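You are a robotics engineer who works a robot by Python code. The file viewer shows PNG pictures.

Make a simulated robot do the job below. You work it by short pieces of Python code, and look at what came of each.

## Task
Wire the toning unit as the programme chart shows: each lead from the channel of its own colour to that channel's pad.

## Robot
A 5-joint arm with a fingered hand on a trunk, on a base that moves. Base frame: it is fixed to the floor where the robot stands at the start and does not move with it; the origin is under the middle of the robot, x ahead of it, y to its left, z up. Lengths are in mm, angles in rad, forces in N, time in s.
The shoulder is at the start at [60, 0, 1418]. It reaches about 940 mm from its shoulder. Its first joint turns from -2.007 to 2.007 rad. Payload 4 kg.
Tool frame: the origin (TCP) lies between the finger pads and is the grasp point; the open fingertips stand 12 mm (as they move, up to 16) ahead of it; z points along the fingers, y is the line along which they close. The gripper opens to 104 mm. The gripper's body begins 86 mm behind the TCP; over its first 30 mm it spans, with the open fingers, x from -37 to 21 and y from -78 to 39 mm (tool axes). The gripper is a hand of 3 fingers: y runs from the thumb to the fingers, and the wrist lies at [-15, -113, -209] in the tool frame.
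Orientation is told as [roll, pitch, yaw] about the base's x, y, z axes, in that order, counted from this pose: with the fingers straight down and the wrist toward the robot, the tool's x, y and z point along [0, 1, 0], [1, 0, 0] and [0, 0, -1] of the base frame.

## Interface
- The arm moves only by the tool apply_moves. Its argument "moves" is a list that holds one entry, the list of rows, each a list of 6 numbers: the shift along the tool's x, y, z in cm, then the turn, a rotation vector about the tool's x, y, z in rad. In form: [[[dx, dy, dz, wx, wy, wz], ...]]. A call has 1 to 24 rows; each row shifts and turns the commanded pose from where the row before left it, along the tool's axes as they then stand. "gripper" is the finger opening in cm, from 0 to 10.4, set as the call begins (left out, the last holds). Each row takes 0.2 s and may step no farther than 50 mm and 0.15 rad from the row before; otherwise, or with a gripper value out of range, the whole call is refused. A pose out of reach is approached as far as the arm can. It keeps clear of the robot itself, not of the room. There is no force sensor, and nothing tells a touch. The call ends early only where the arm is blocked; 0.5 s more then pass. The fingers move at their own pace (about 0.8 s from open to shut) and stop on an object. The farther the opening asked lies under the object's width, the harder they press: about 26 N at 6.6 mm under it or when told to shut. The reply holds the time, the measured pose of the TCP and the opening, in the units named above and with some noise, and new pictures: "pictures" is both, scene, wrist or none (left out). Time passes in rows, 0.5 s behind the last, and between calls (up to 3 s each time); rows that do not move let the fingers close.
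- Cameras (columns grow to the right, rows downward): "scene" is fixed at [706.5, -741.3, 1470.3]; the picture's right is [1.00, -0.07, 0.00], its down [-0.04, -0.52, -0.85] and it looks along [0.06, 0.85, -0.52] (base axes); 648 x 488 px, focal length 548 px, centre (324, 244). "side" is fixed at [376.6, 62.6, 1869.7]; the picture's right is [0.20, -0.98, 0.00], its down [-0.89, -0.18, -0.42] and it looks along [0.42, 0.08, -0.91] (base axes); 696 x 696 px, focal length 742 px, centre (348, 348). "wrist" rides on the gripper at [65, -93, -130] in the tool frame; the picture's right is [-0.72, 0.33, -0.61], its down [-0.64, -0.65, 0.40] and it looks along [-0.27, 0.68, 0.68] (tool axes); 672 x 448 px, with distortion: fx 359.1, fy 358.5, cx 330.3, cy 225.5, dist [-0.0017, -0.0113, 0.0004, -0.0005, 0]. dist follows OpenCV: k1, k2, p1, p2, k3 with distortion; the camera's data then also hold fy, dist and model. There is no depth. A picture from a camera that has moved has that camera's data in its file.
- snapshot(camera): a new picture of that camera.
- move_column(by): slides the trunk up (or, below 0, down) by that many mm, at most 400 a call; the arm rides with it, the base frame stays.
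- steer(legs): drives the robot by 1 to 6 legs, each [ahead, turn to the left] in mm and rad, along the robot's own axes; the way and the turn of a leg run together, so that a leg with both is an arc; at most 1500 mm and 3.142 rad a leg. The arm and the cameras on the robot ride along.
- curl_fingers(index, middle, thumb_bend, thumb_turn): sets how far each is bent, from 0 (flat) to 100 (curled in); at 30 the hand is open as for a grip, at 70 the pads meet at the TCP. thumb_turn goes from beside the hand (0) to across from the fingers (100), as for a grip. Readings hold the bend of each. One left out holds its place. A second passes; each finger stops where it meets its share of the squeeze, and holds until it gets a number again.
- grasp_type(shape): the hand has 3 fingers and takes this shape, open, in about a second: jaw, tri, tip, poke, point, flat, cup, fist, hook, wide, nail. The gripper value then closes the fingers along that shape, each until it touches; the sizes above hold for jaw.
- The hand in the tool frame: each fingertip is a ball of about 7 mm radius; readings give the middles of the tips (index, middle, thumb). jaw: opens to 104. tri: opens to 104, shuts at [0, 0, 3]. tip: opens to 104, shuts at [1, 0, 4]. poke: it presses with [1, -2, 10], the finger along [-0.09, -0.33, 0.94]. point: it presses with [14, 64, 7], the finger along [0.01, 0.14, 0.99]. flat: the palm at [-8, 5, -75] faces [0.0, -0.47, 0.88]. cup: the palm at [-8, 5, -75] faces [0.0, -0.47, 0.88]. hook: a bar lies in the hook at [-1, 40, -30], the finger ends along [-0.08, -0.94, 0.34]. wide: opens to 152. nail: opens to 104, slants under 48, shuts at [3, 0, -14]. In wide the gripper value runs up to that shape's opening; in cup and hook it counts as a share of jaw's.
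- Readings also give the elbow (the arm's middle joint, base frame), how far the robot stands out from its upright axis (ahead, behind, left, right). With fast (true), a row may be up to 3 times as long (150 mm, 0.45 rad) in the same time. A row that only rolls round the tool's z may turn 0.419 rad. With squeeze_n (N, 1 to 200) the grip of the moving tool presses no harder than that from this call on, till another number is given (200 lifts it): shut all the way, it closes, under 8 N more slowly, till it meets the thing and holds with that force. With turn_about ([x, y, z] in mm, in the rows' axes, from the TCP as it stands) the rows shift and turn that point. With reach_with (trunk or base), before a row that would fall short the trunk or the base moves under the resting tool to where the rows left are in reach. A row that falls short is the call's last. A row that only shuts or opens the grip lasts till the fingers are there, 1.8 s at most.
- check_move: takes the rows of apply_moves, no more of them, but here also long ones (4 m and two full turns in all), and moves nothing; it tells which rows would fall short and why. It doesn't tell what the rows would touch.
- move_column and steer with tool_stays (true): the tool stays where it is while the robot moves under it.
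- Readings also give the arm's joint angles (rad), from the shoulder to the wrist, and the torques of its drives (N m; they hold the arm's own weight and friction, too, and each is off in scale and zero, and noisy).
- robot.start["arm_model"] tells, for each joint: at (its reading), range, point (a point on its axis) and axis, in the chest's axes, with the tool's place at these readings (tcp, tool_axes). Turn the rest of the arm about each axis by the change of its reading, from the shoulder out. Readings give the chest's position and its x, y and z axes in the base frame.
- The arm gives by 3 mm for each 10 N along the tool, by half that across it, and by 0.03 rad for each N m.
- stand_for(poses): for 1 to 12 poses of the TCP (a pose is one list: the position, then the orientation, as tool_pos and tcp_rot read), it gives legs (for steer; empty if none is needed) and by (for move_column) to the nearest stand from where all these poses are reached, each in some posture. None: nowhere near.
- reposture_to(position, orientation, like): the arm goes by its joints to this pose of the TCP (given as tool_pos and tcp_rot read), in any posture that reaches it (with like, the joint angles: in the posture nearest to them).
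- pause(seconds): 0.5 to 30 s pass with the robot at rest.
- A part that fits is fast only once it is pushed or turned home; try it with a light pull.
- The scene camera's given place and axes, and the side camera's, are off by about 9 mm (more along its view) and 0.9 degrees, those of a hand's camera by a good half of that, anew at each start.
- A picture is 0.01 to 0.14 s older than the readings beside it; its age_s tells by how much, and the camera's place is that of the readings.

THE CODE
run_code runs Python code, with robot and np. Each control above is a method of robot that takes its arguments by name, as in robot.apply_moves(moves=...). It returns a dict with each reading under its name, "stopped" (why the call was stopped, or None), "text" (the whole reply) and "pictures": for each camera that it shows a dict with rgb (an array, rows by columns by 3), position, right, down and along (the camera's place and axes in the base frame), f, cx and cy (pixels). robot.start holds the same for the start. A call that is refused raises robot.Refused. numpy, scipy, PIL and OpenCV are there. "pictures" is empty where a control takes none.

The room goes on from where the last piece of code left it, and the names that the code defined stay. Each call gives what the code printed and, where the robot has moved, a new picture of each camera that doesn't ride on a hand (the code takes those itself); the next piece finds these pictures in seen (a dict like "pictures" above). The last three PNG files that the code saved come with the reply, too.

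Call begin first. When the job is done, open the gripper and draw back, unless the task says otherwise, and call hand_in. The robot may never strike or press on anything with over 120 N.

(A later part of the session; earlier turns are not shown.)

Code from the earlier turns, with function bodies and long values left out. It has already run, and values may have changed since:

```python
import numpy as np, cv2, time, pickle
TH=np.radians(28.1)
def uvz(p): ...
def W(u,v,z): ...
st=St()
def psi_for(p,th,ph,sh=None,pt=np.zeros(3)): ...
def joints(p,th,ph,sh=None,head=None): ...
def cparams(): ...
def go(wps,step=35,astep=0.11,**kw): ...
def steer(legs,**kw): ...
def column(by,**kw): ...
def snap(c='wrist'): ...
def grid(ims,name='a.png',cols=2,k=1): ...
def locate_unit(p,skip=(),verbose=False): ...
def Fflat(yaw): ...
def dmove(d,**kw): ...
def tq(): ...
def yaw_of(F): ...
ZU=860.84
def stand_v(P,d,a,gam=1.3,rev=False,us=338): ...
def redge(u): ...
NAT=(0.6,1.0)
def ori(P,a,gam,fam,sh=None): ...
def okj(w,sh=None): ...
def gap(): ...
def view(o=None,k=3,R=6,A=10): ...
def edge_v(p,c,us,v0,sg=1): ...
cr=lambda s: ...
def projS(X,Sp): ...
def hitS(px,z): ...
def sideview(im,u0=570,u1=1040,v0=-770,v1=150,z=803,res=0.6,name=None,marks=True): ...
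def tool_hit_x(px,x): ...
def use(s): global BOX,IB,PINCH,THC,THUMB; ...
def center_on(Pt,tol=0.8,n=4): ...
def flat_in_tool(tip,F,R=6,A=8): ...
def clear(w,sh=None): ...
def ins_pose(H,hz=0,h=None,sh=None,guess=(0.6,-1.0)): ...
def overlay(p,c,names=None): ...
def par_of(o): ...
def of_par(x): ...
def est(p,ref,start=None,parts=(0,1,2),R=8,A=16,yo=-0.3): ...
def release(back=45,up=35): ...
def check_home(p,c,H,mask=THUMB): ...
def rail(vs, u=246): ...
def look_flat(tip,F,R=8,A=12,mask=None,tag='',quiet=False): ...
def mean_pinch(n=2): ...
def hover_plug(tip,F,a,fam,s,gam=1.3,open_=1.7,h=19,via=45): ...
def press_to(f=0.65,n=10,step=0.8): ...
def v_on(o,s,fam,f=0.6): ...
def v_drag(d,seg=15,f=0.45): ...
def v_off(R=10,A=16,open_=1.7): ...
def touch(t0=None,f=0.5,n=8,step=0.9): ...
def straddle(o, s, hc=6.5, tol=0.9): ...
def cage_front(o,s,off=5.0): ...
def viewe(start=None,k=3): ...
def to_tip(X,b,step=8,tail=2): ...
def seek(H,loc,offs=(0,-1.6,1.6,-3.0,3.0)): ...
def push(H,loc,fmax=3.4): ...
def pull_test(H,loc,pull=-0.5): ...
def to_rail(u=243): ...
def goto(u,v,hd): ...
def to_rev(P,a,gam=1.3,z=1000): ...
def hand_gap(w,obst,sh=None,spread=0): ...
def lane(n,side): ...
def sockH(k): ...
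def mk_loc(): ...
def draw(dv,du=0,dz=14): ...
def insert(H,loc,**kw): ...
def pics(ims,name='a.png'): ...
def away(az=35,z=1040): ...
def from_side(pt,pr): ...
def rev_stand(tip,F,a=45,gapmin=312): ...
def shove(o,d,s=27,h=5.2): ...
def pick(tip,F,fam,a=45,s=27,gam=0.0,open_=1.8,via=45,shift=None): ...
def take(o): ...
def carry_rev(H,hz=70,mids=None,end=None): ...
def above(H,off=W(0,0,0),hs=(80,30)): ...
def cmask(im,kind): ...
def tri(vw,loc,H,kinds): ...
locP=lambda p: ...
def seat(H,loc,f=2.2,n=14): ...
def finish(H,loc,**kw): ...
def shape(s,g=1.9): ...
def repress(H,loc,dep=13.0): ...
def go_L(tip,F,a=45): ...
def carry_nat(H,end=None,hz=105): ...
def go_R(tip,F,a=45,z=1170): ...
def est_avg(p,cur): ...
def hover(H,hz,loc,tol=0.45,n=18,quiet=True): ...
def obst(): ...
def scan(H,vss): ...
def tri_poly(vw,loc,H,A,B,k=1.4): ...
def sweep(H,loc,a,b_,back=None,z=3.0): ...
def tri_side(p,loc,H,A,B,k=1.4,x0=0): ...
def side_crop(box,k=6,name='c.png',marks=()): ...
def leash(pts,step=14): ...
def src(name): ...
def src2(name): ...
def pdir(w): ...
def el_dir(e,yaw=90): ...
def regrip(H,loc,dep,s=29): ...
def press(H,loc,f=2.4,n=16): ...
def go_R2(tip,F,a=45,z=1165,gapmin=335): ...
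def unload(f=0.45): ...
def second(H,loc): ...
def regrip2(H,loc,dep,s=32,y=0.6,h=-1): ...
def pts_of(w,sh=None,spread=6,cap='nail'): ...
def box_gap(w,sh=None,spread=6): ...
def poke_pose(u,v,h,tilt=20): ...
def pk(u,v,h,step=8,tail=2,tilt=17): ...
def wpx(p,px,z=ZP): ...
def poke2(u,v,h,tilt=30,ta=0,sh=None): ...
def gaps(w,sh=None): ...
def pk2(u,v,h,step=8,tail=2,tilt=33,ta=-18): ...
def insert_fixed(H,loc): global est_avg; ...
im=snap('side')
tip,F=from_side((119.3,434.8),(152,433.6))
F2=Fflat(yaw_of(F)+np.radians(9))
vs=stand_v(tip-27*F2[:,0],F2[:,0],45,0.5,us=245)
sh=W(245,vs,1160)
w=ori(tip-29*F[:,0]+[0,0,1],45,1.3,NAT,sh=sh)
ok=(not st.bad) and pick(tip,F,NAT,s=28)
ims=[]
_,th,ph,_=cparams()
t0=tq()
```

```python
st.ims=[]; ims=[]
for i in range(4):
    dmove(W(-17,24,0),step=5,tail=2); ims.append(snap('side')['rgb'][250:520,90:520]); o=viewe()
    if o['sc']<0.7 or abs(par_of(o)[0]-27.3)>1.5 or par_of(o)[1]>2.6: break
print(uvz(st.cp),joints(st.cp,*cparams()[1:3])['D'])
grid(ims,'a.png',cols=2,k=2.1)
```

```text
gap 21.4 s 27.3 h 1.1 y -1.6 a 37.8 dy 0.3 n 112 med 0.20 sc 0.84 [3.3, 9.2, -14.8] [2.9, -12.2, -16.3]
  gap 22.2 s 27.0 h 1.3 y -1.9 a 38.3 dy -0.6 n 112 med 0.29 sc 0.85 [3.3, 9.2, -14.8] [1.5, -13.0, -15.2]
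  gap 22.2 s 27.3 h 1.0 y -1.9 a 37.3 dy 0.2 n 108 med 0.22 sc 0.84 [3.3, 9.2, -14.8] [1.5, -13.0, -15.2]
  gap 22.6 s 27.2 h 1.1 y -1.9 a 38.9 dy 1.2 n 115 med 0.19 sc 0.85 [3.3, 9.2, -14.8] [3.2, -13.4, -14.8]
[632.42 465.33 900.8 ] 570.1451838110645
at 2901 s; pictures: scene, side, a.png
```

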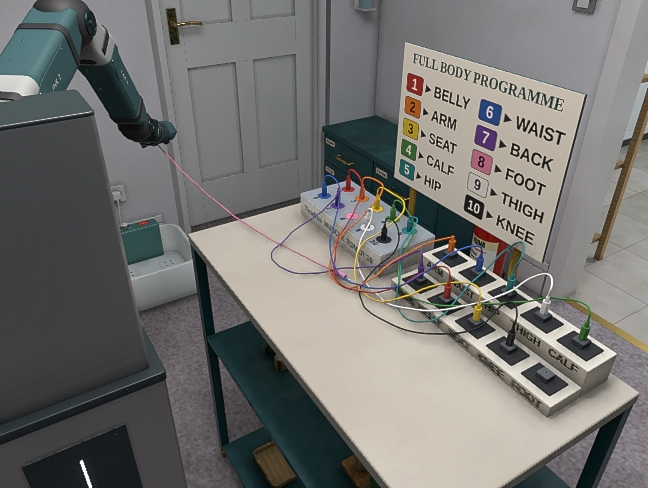

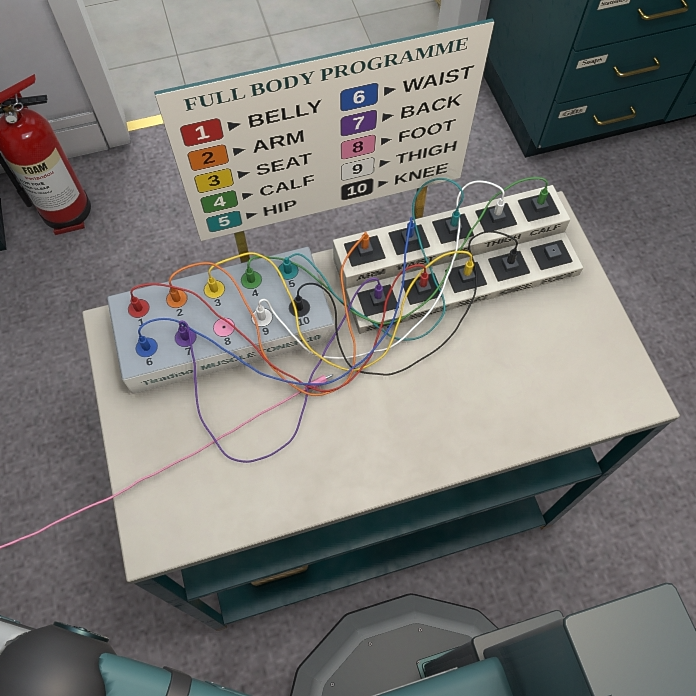

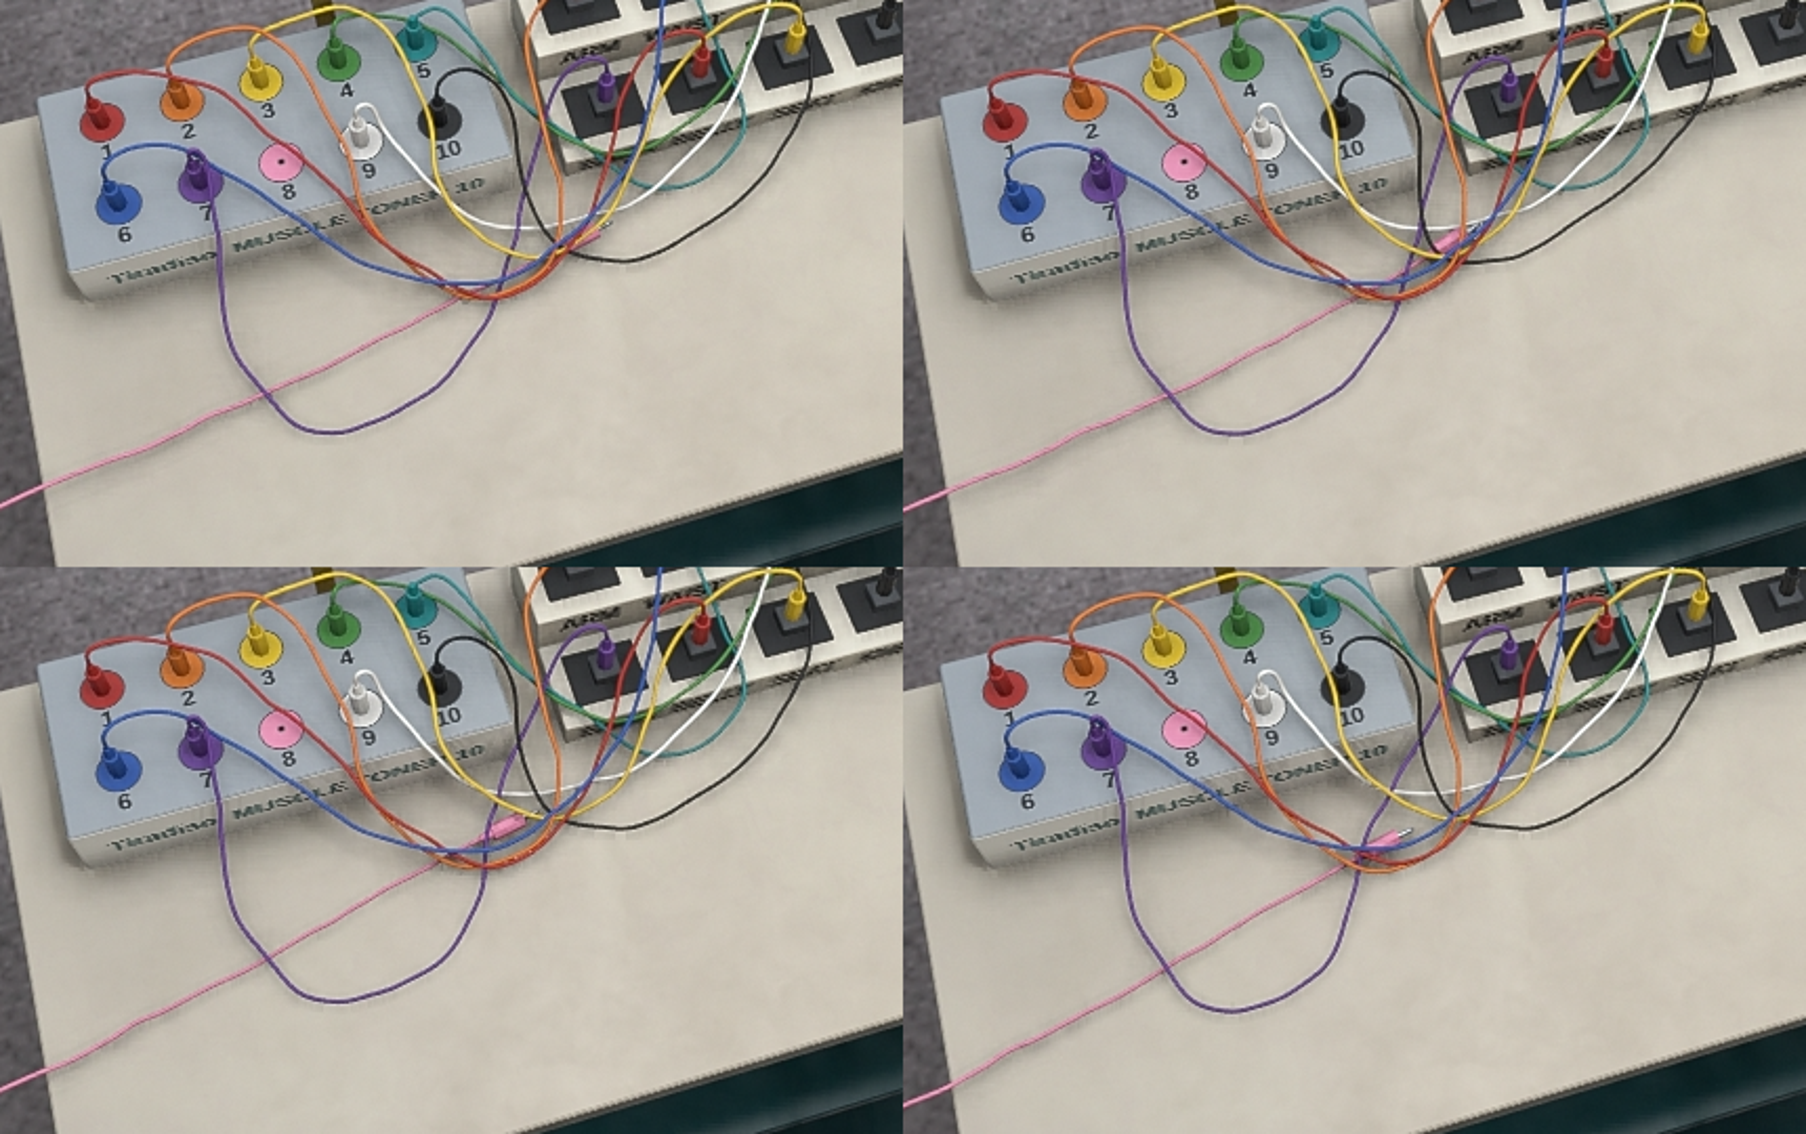

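```python
st.ims=[]; ims=[]
for i in range(2):
    dmove(W(-5,22,0),step=5,tail=2); ims.append(snap('side')['rgb'][250:520,90:520]); o=viewe()
    if o['sc']<0.7 or abs(par_of(o)[0]-27.3)>1.5 or par_of(o)[1]>2.6: break
print(uvz(st.cp),joints(st.cp,*cparams()[1:3])['D'])
grid(ims,'a.png',cols=2,k=2.1)
```

```text
gap 22.6 s 27.1 h 1.2 y -1.9 a 39.3 dy 1.2 n 111 med 0.21 sc 0.82 [3.3, 9.2, -14.8] [3.2, -13.4, -14.8]
  gap 22.6 s 27.1 h 1.0 y -2.0 a 38.0 dy 0.3 n 113 med 0.20 sc 0.85 [3.3, 9.2, -14.8] [3.2, -13.4, -14.8]
[622.42 509.33 900.8 ] 602.817580620878
at 2904 s; pictures: scene, side, a.png
```

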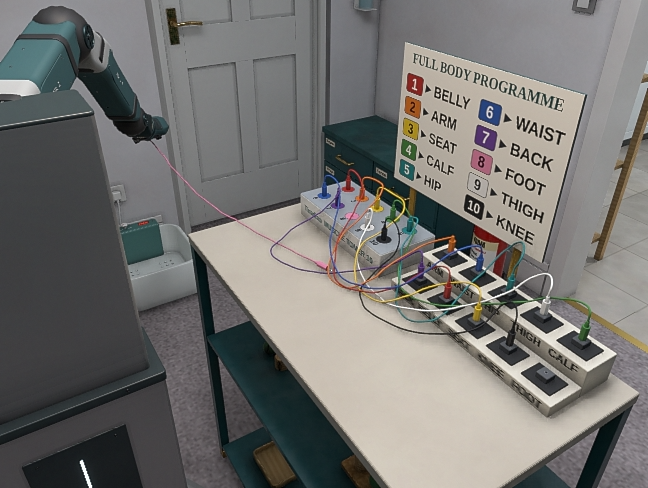

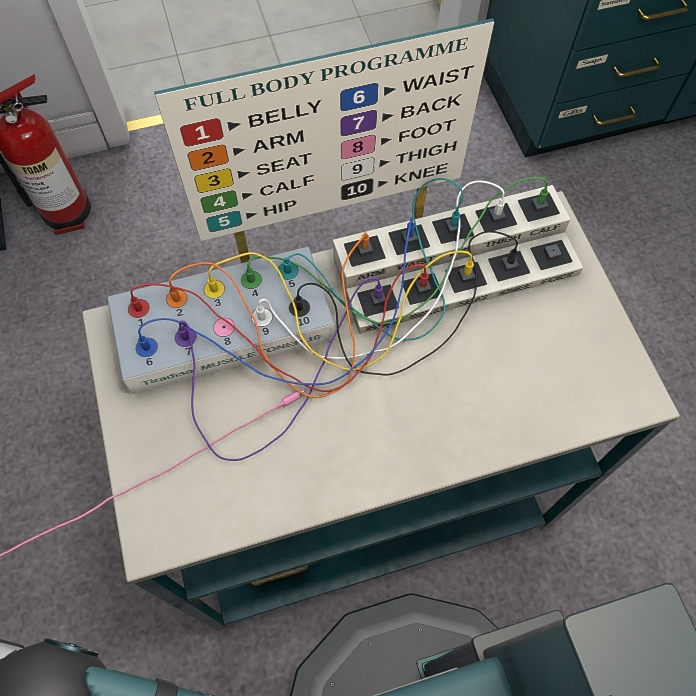

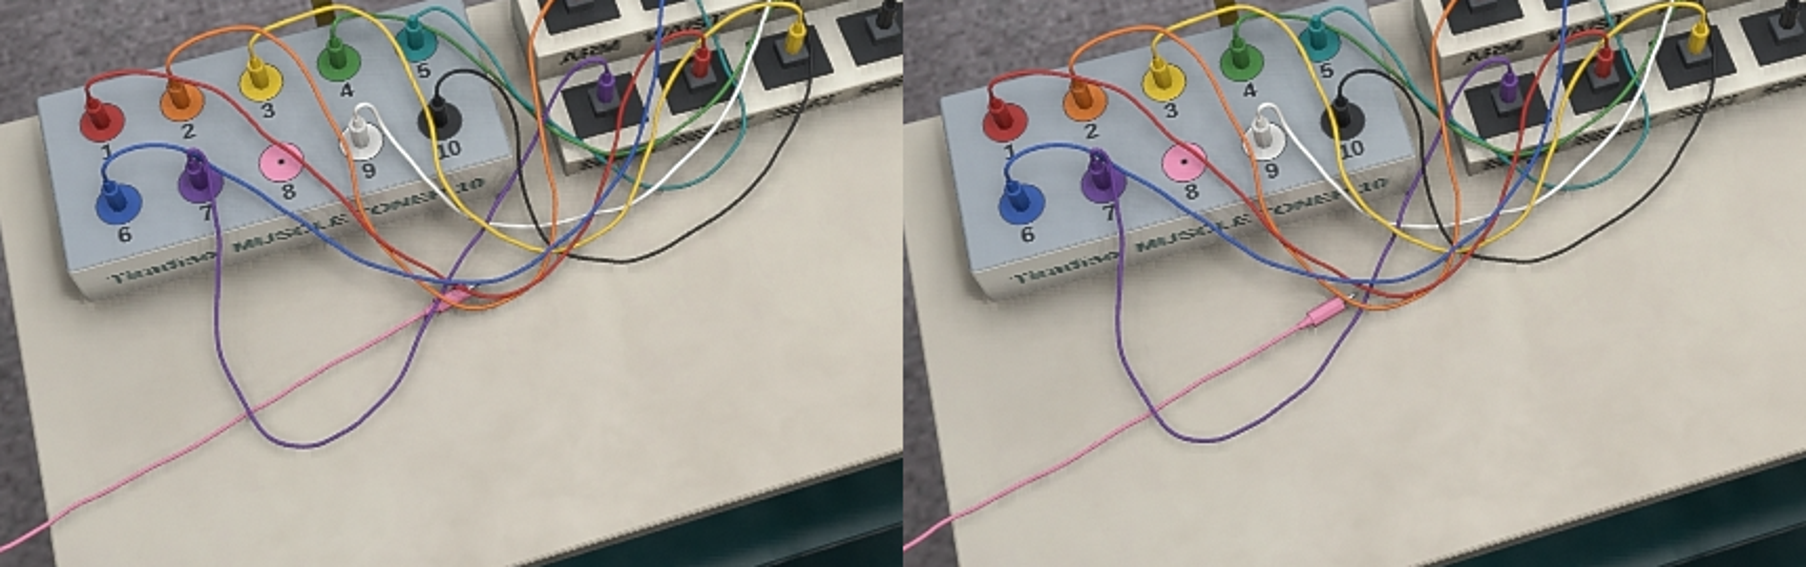

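```python
st.ims=[]; ims=[]
steer([[60,0]]); ims.append(snap('side')['rgb'][250:520,90:520])
ok=leash([((655,555,1030),el_dir(32,95))],step=9); print(ok); ims.append(snap('side')['rgb'][250:520,90:520])
column(55); ims.append(snap('side')['rgb'][250:520,90:520]); column(55); ims.append(snap('side')['rgb'][250:520,90:520])
o=viewe(); print(uvz(st.cp),uvz(st.sh))
grid(ims,'a.png',cols=2,k=2.1)
```

```text
base [ 248.29 -185.29 1159.3 ] head 89.8 []
True
  gap 20.3 s 28.1 h 0.9 y -1.6 a 38.5 dy -1.4 n 121 med 0.40 sc 0.92 [5.0, 8.4, -13.5] [2.5, -11.9, -15.5]
[ 654.08  566.61 1133.7 ] [ 248.3  -127.43 1269.39]
at 2911 s; pictures: scene, side, a.png
```

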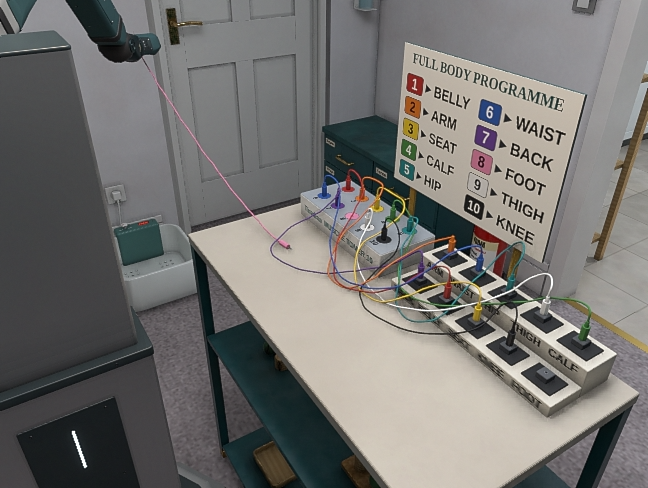

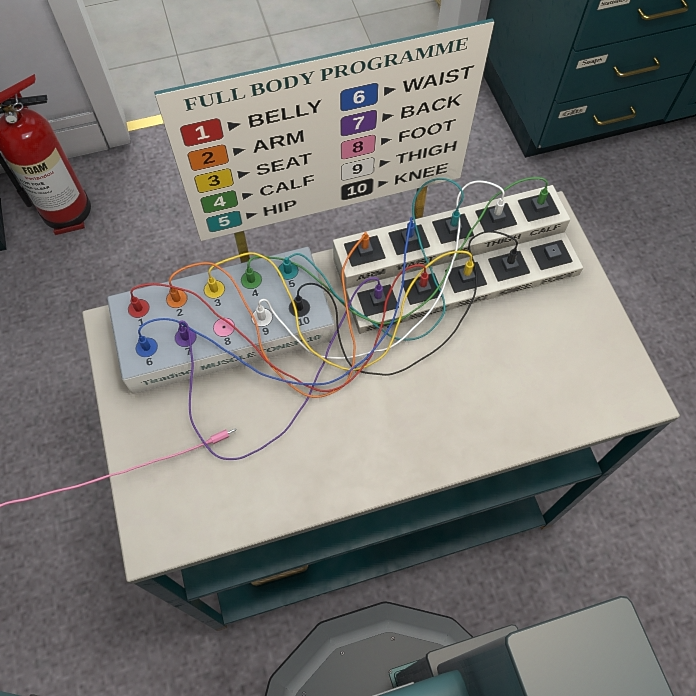

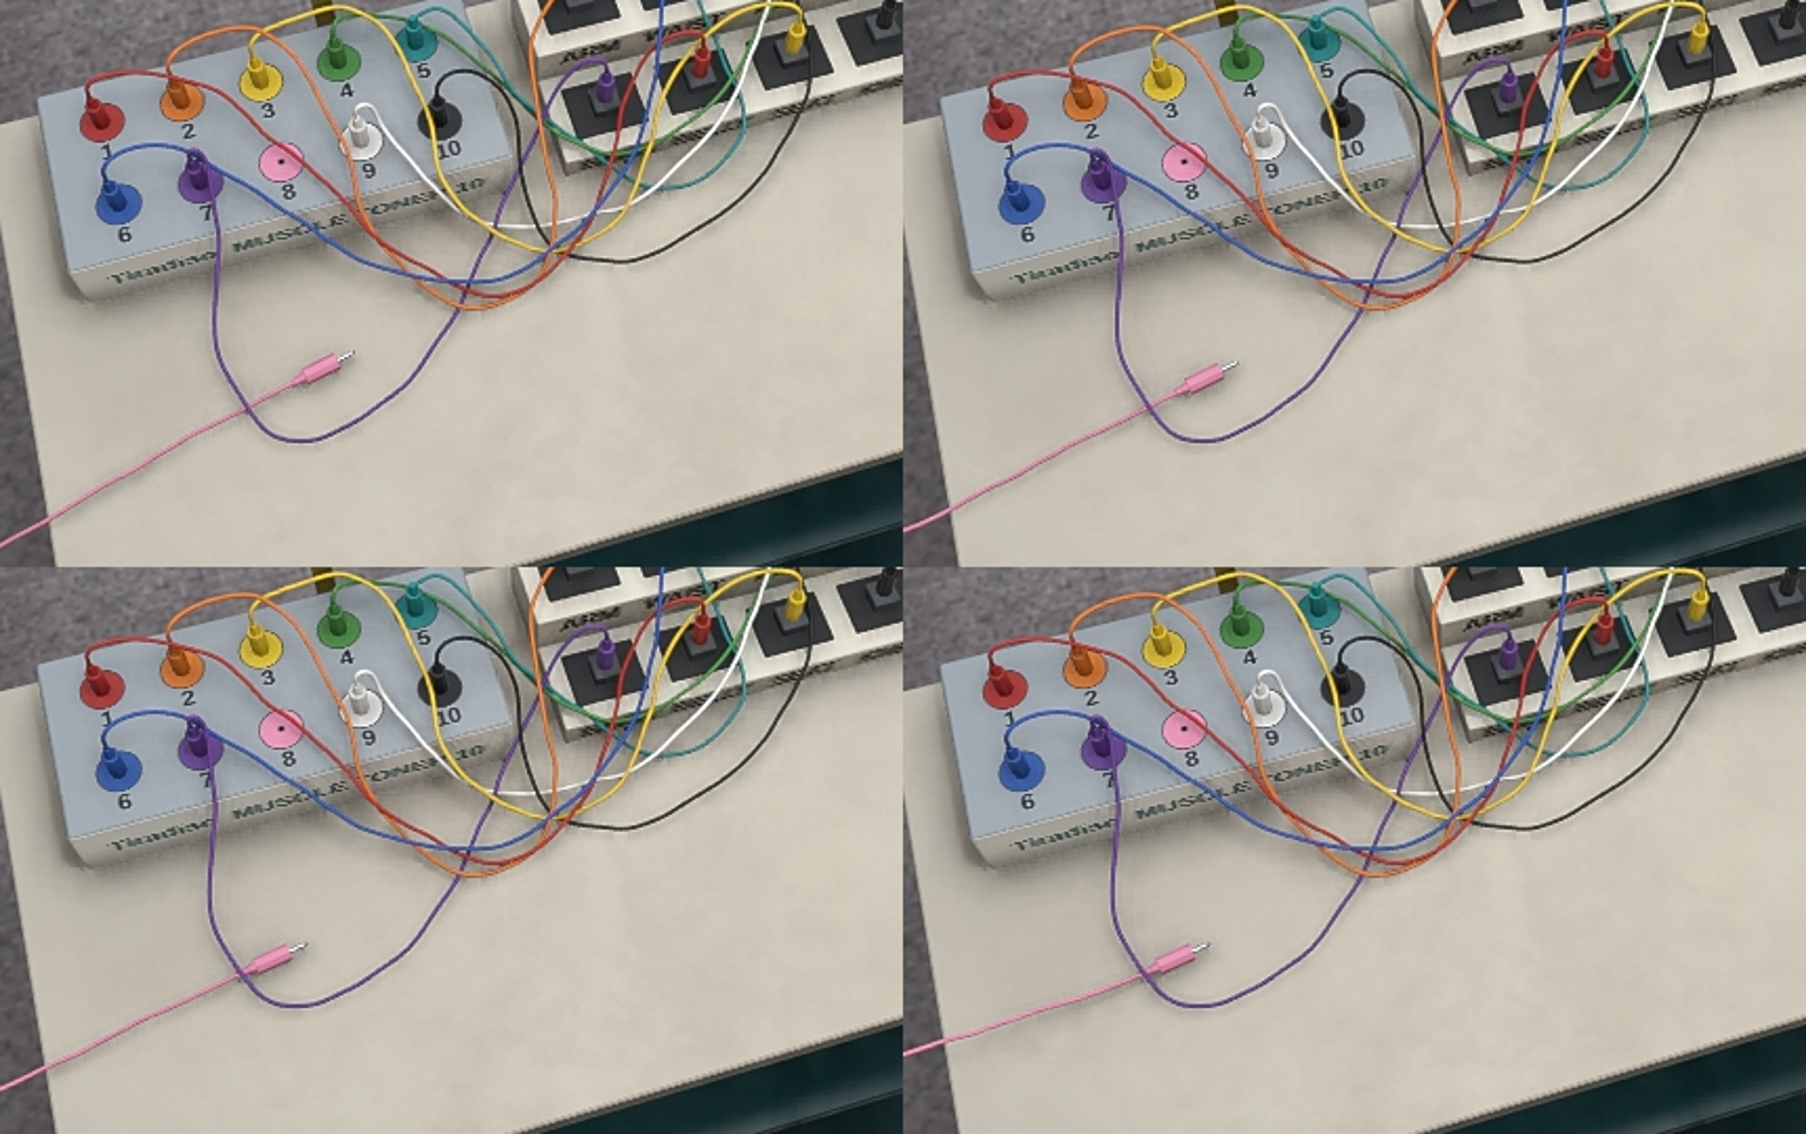

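```python
st.ims=[]; ims=[]
for i in range(3):
    dmove(W(-3,12,25),step=5,tail=2); ims.append(snap('side')['rgb'][300:570,60:490]); o=viewe()
    if o['sc']<0.7 or abs(par_of(o)[0]-27.5)>1.8 or par_of(o)[1]>2.6: break
print(uvz(st.cp),uvz(st.sh))
grid(ims,'a.png',cols=2,k=2.1)
```

```text
gap 20.6 s 28.1 h 1.1 y -1.7 a 40.5 dy 5.3 n 111 med 0.22 sc 0.88 [3.2, 8.4, -14.2] [4.0, -12.2, -15.1]
  gap 19.9 s 28.0 h 1.5 y -1.4 a 40.6 dy 4.1 n 114 med 0.19 sc 0.93 [3.2, 8.4, -14.2] [4.2, -11.5, -14.7]
  gap 20.5 s 27.6 h 1.2 y -1.7 a 38.9 dy 2.3 n 113 med 0.22 sc 0.98 [3.2, 8.4, -14.2] [2.2, -12.1, -15.2]
[ 645.08  602.61 1208.7 ] [ 248.38 -127.48 1269.29]
at 2918 s; pictures: scene, side, a.png
```

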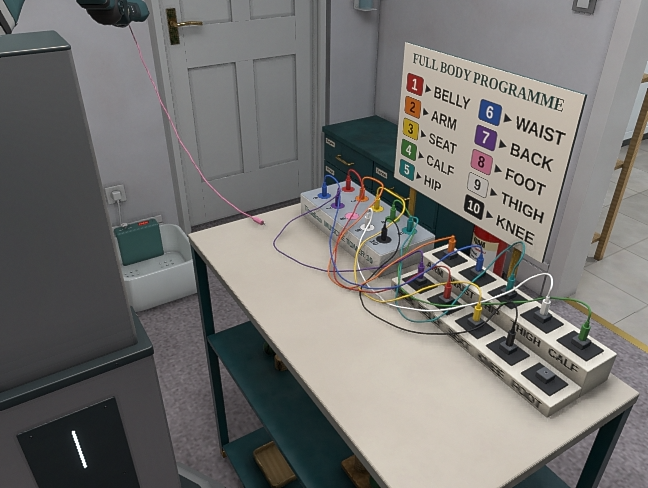

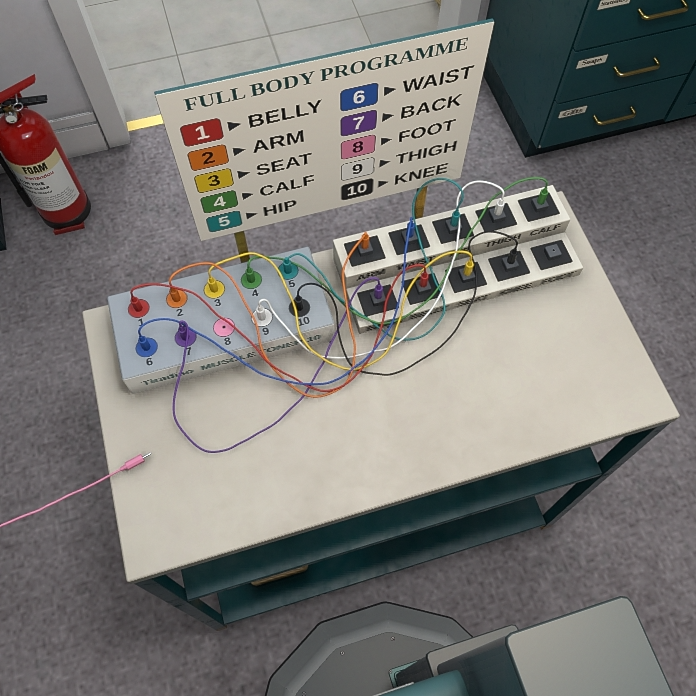

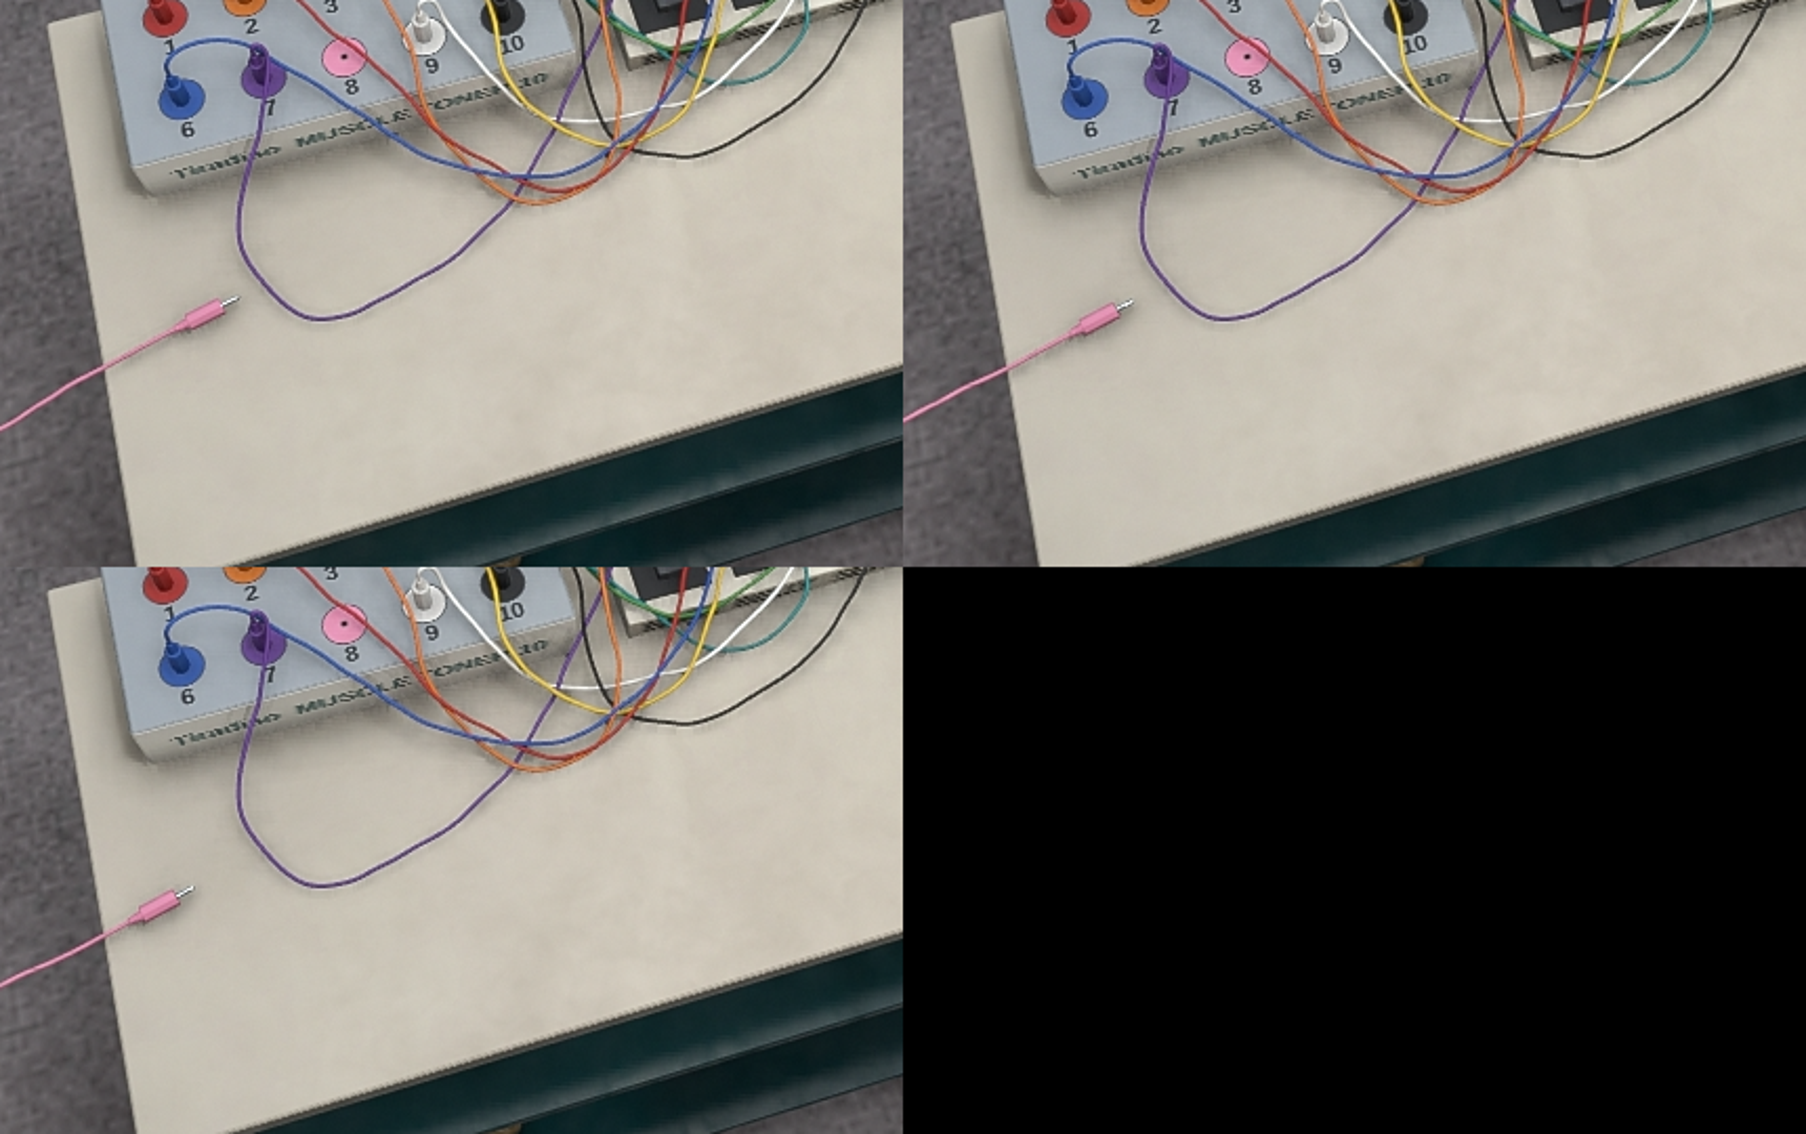

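```python
st.ims=[]
ok=leash([((700,440,1250),el_dir(48,92))],step=8); print(ok)
if ok:
    steer([[-80,0]]); column(100); steer([[-90,0]]); column(100)
    print(uvz(st.cp),uvz(st.sh))
    ok=leash([((740,150,1490),el_dir(66,85)),((750,90,1530),el_dir(72,75)),((735,50,1590),el_dir(72,68))],step=10)
    print(ok,np.degrees(cparams()[1:3]),st.r['elbow'],uvz(st.sh))
if ok:
    dmove(W(-45,-40,0),step=6); robot.pause(seconds=3.0)
o=viewe()
```

```text
True
base [ 247.96 -266.17 1270.1 ] head 89.7 []
base [ 247.42 -356.34 1369.7 ] head 89.5 []
[ 702.18  283.25 1444.  ] [ 247.14 -295.69 1469.59]
True [-17.3  101.97] [433.2, -5.0, 1774.4] [ 247.27 -295.65 1469.59]
  gap 20.5 s 27.7 h 1.6 y -1.4 a 40.2 dy 0.9 n 116 med 0.24 sc 0.95 [4.3, 9.0, -13.8] [2.4, -11.5, -14.7]
at 2943 s; pictures: scene, side
```

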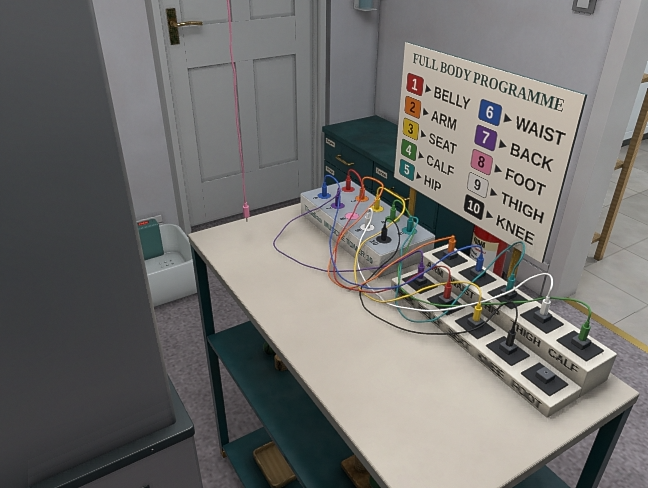

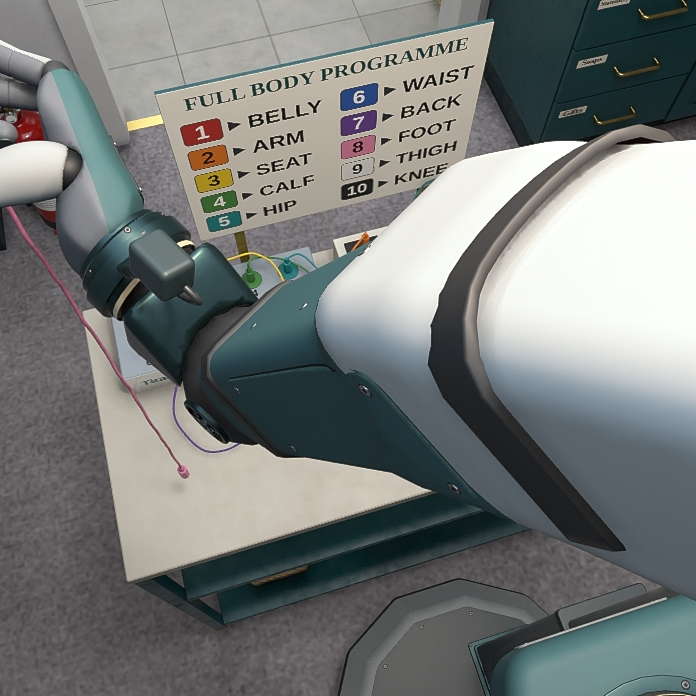

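```python
st.ims=[]
steer([[-285,0]]); steer([[-285,0]]); dmove(W(5,-75,0),step=4); robot.pause(seconds=5.0)
ims=[snap('side')['rgb'][250:480,400:680]]; print(uvz(st.cp),uvz(st.sh))
column(-30); robot.pause(seconds=1.0)
dmove(W(10,70,-35),step=4,tail=2); ims.append(snap('side')['rgb'][250:480,400:680])
dmove(W(10,70,-30),step=4,tail=2); ims.append(snap('side')['rgb'][250:480,400:680])
dmove(W(10,70,-35),step=5,tail=2); ims.append(snap('side')['rgb'][250:480,400:680])
grid(ims,'a.png',k=2.2); print(uvz(st.cp))
```

```text
base [ 244.3  -658.15 1469.6 ] head 89.4 []
base [ 242.44 -938.06 1469.2 ] head 89.5 []
[ 695.96 -634.61 1593.7 ] [ 241.28 -877.31 1469.01]
[ 727.08 -423.51 1461.8 ]
at 2972 s; pictures: scene, side, a.png
```

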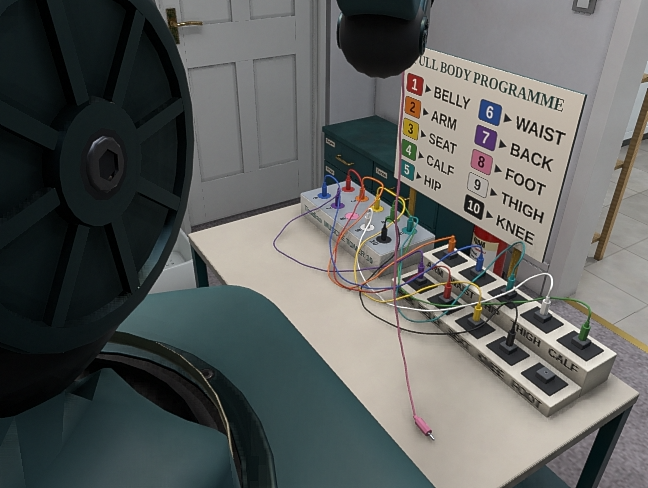

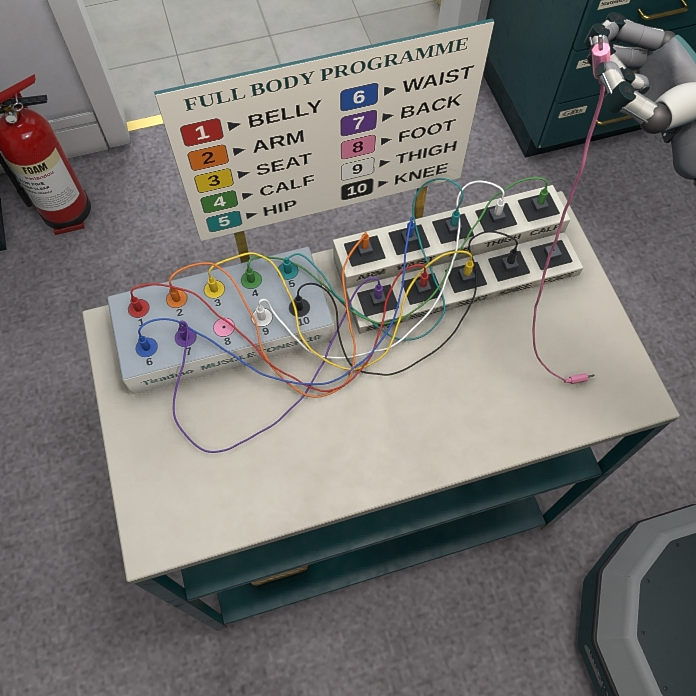

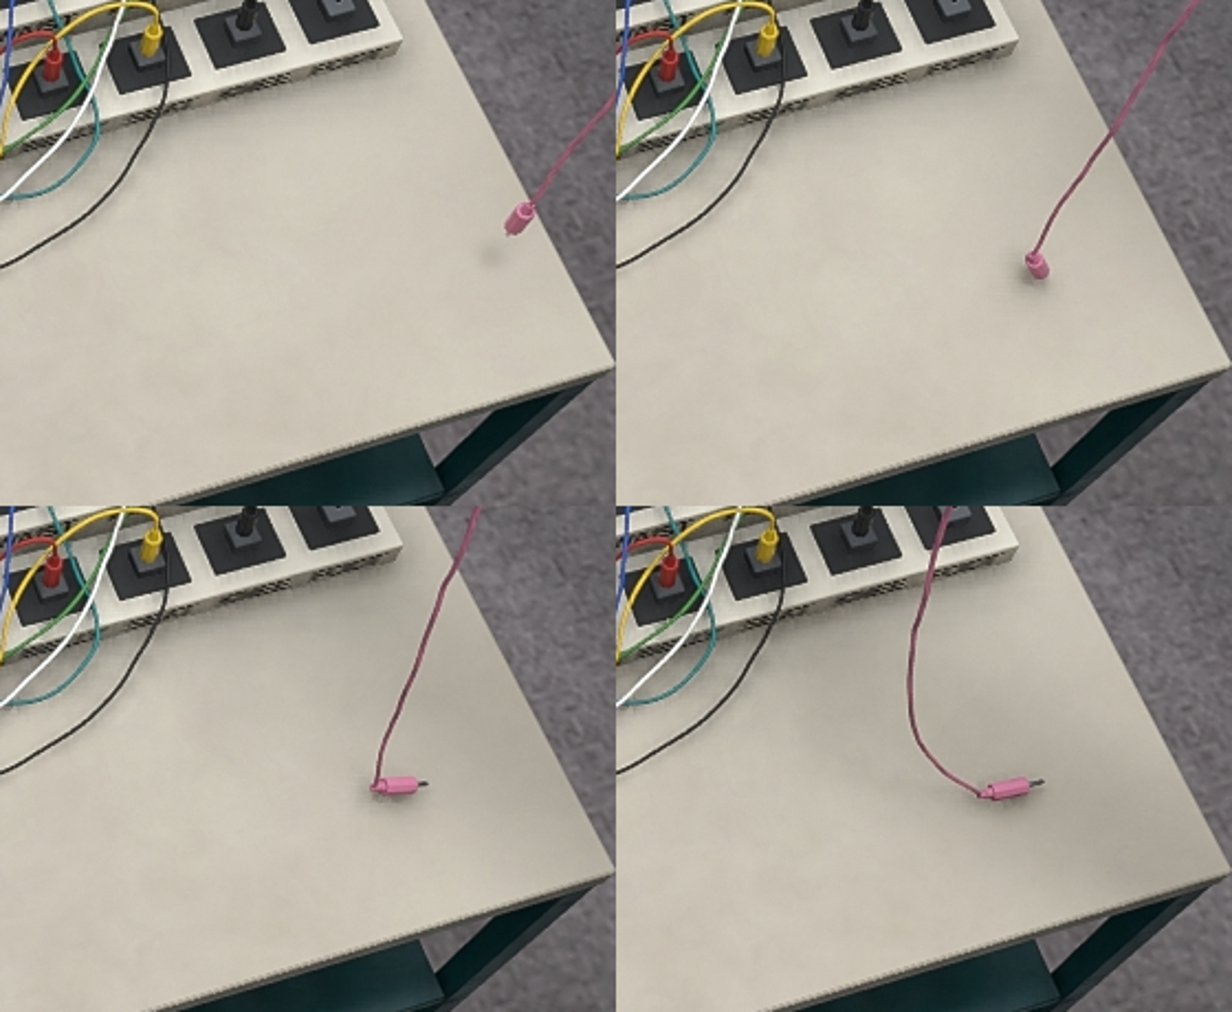

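```python
st.ims=[]; H=sockH(8)
for i in range(5):
    column(-55); steer([[55,0]])
print(uvz(st.cp),uvz(st.sh))
ok=leash([((775,-150,1100),el_dir(35,70))],step=10)
o=viewe(); print(uvz(st.cp),uvz(st.sh))
scan(H,(-660,-620,-580,-540,-500,-460,-420,-380))
im=snap('side'); sideview(im,u0=540,u1=1040,v0=-790,v1=160,res=0.6,name='a.png')
```

```text
base [ 241.9 -884.5 1386. ] head 89.4 []
base [ 242.48 -829.71 1332.5 ] head 89.4 []
base [ 243.72 -773.24 1279.4 ] head 89.4 []
base [ 243.86 -719.69 1225.1 ] head 89.6 []
base [ 245.52 -664.58 1170.6 ] head 89.6 []
[ 728.89 -152.71 1187.2 ] [ 245.97 -604.58 1170.55]
  gap 20.9 s 27.3 h 1.5 y -1.5 a 40.0 dy -2.4 n 118 med 0.24 sc 0.98 [3.3, 8.9, -13.1] [1.6, -12.0, -15.2]
[ 778.08 -137.16 1093.91] [ 244.32 -606.41 1170.9 ]
-660 psi 41 None (7.1, 'whiteL', 1)
-620 psi 39 687 (8.2, 'purpleL', 5)
-580 psi 37 664 (7.0, 'purpleL', 5)
-540 psi 35 642 (5.5, 'purpleL', 6)
-500 psi 33 621 (3.9, 'purpleL', 6)
-460 psi 30 602 (2.2, 'purpleL', 6)
-420 psi 27 584 (0.7, 'purpleL', 6)
-380 psi 25 568 (-0.6, 'purpleL', 6)
at 2989 s; pictures: scene, side, a.png
```

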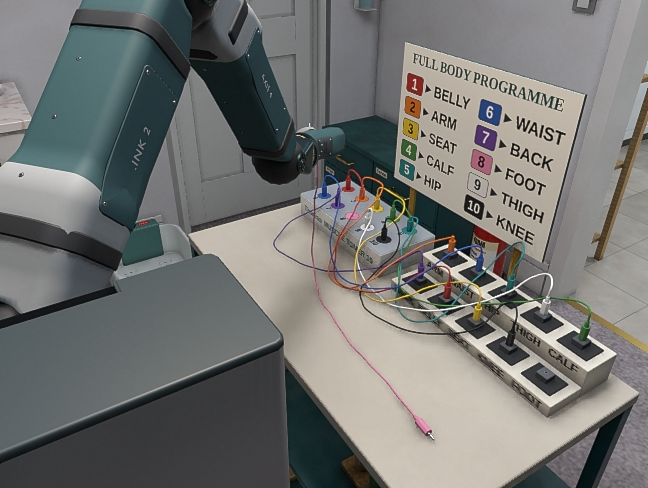

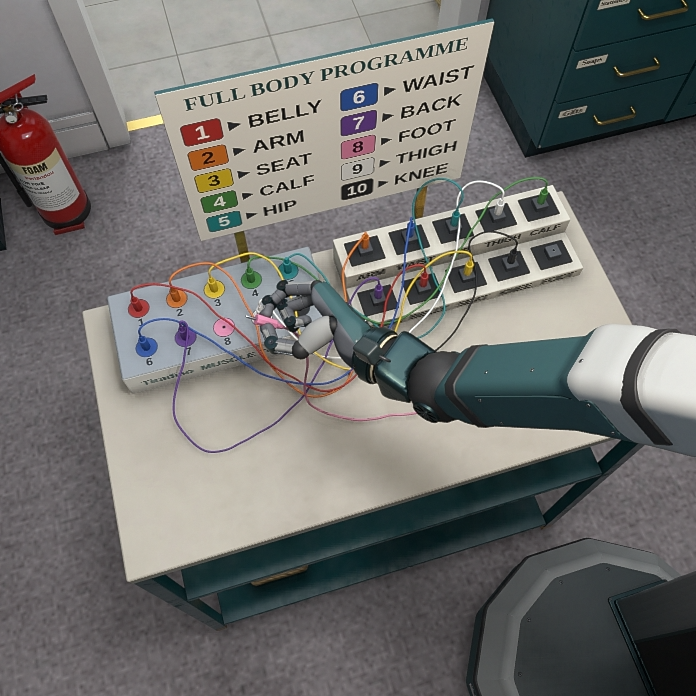

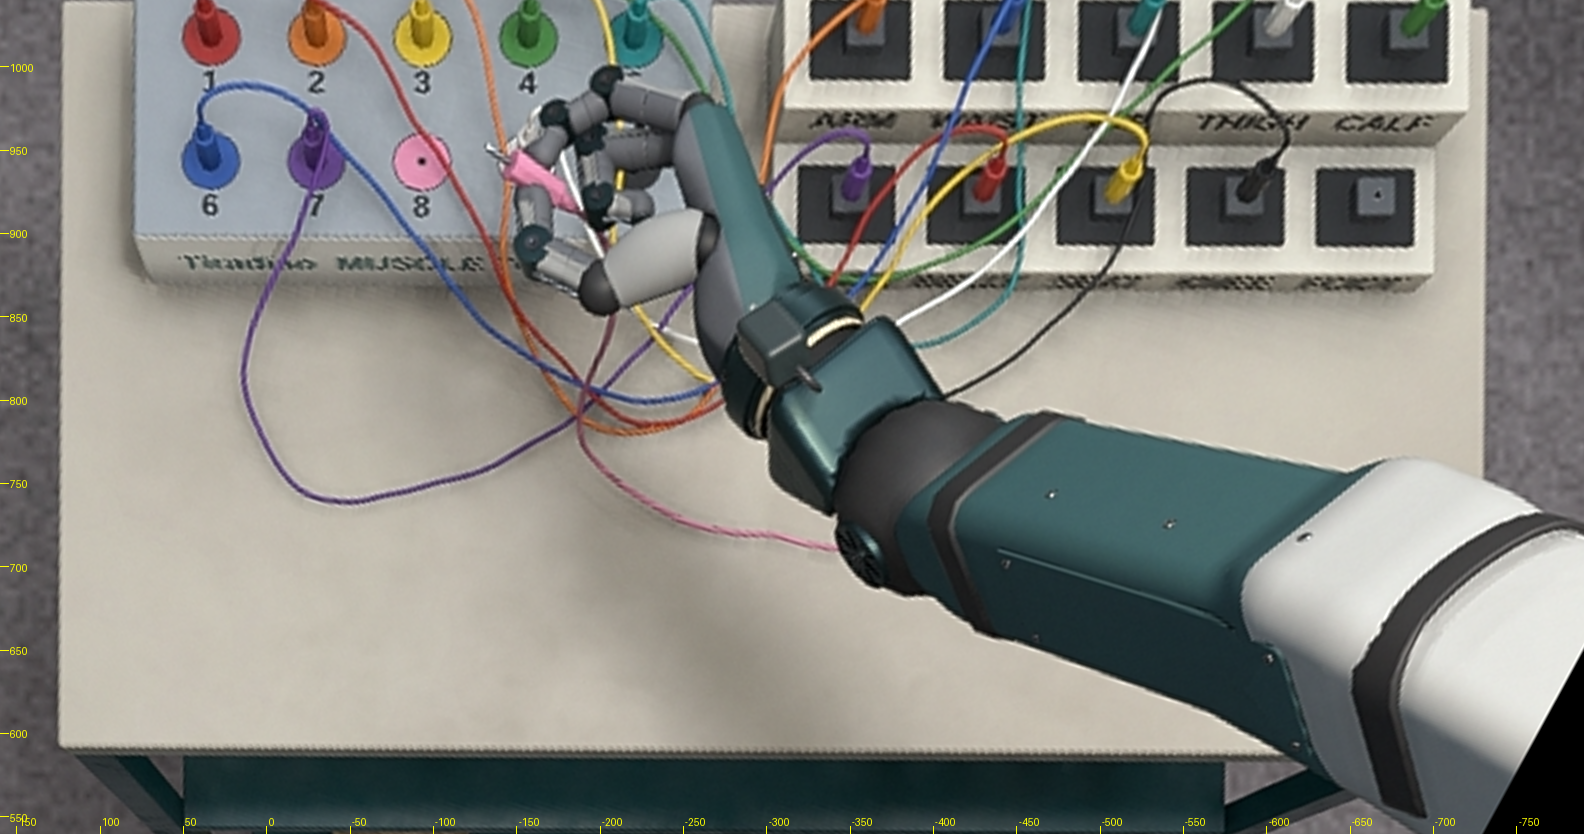

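```python
st.ims=[]; column(-25)
locU=lambda p: locate_unit(p,skip=(9,10))
w=ins_pose(H,-14); print('psi %.0f'%np.degrees(psi_for(*w)-TH),okj(w),joints(*w)['D'],clear(w),hand_gap(w,obst(),spread=6), uvz(st.cp))
wp=[(W(785,-140,1030),0.35,1.0),(W(805,-120,1010),0.65,0.1),(W(845,-100,ZU+135),w[1],w[2])]
print([okj(x) for x in wp])
go(wp,step=14,astep=0.06,tail=2); o=viewe()
if o['sc']>0.7 and not st.bad:
    vw=above(H,hs=(90,50))
```

```text
psi 39 True 673.2588961392457 umax 944 zmin body 903 cam [ 772. -168.  895.] wrist [ 759. -194. 1008.] (7.8, 'purpleL', 5) [ 777.93 -139.   1069.5 ]
[np.True_, np.True_, np.True_]
  gap 21.7 s 27.8 h 0.9 y -1.5 a 39.5 dy -1.7 n 119 med 0.23 sc 0.90 [4.7, 9.0, -14.2] [2.9, -12.7, -14.5]
  gap 21.7 s 28.1 h 0.8 y -1.6 a 39.2 dy -0.4 n 121 med 0.21 sc 0.89 [4.7, 9.0, -14.2] [2.9, -12.7, -14.5]
  gap 21.7 s 28.2 h 0.9 y -1.5 a 38.2 dy -1.3 n 119 med 0.24 sc 0.89 [4.7, 9.0, -14.2] [2.9, -12.7, -14.5]
at 3004 s; pictures: scene, side, b.png
```

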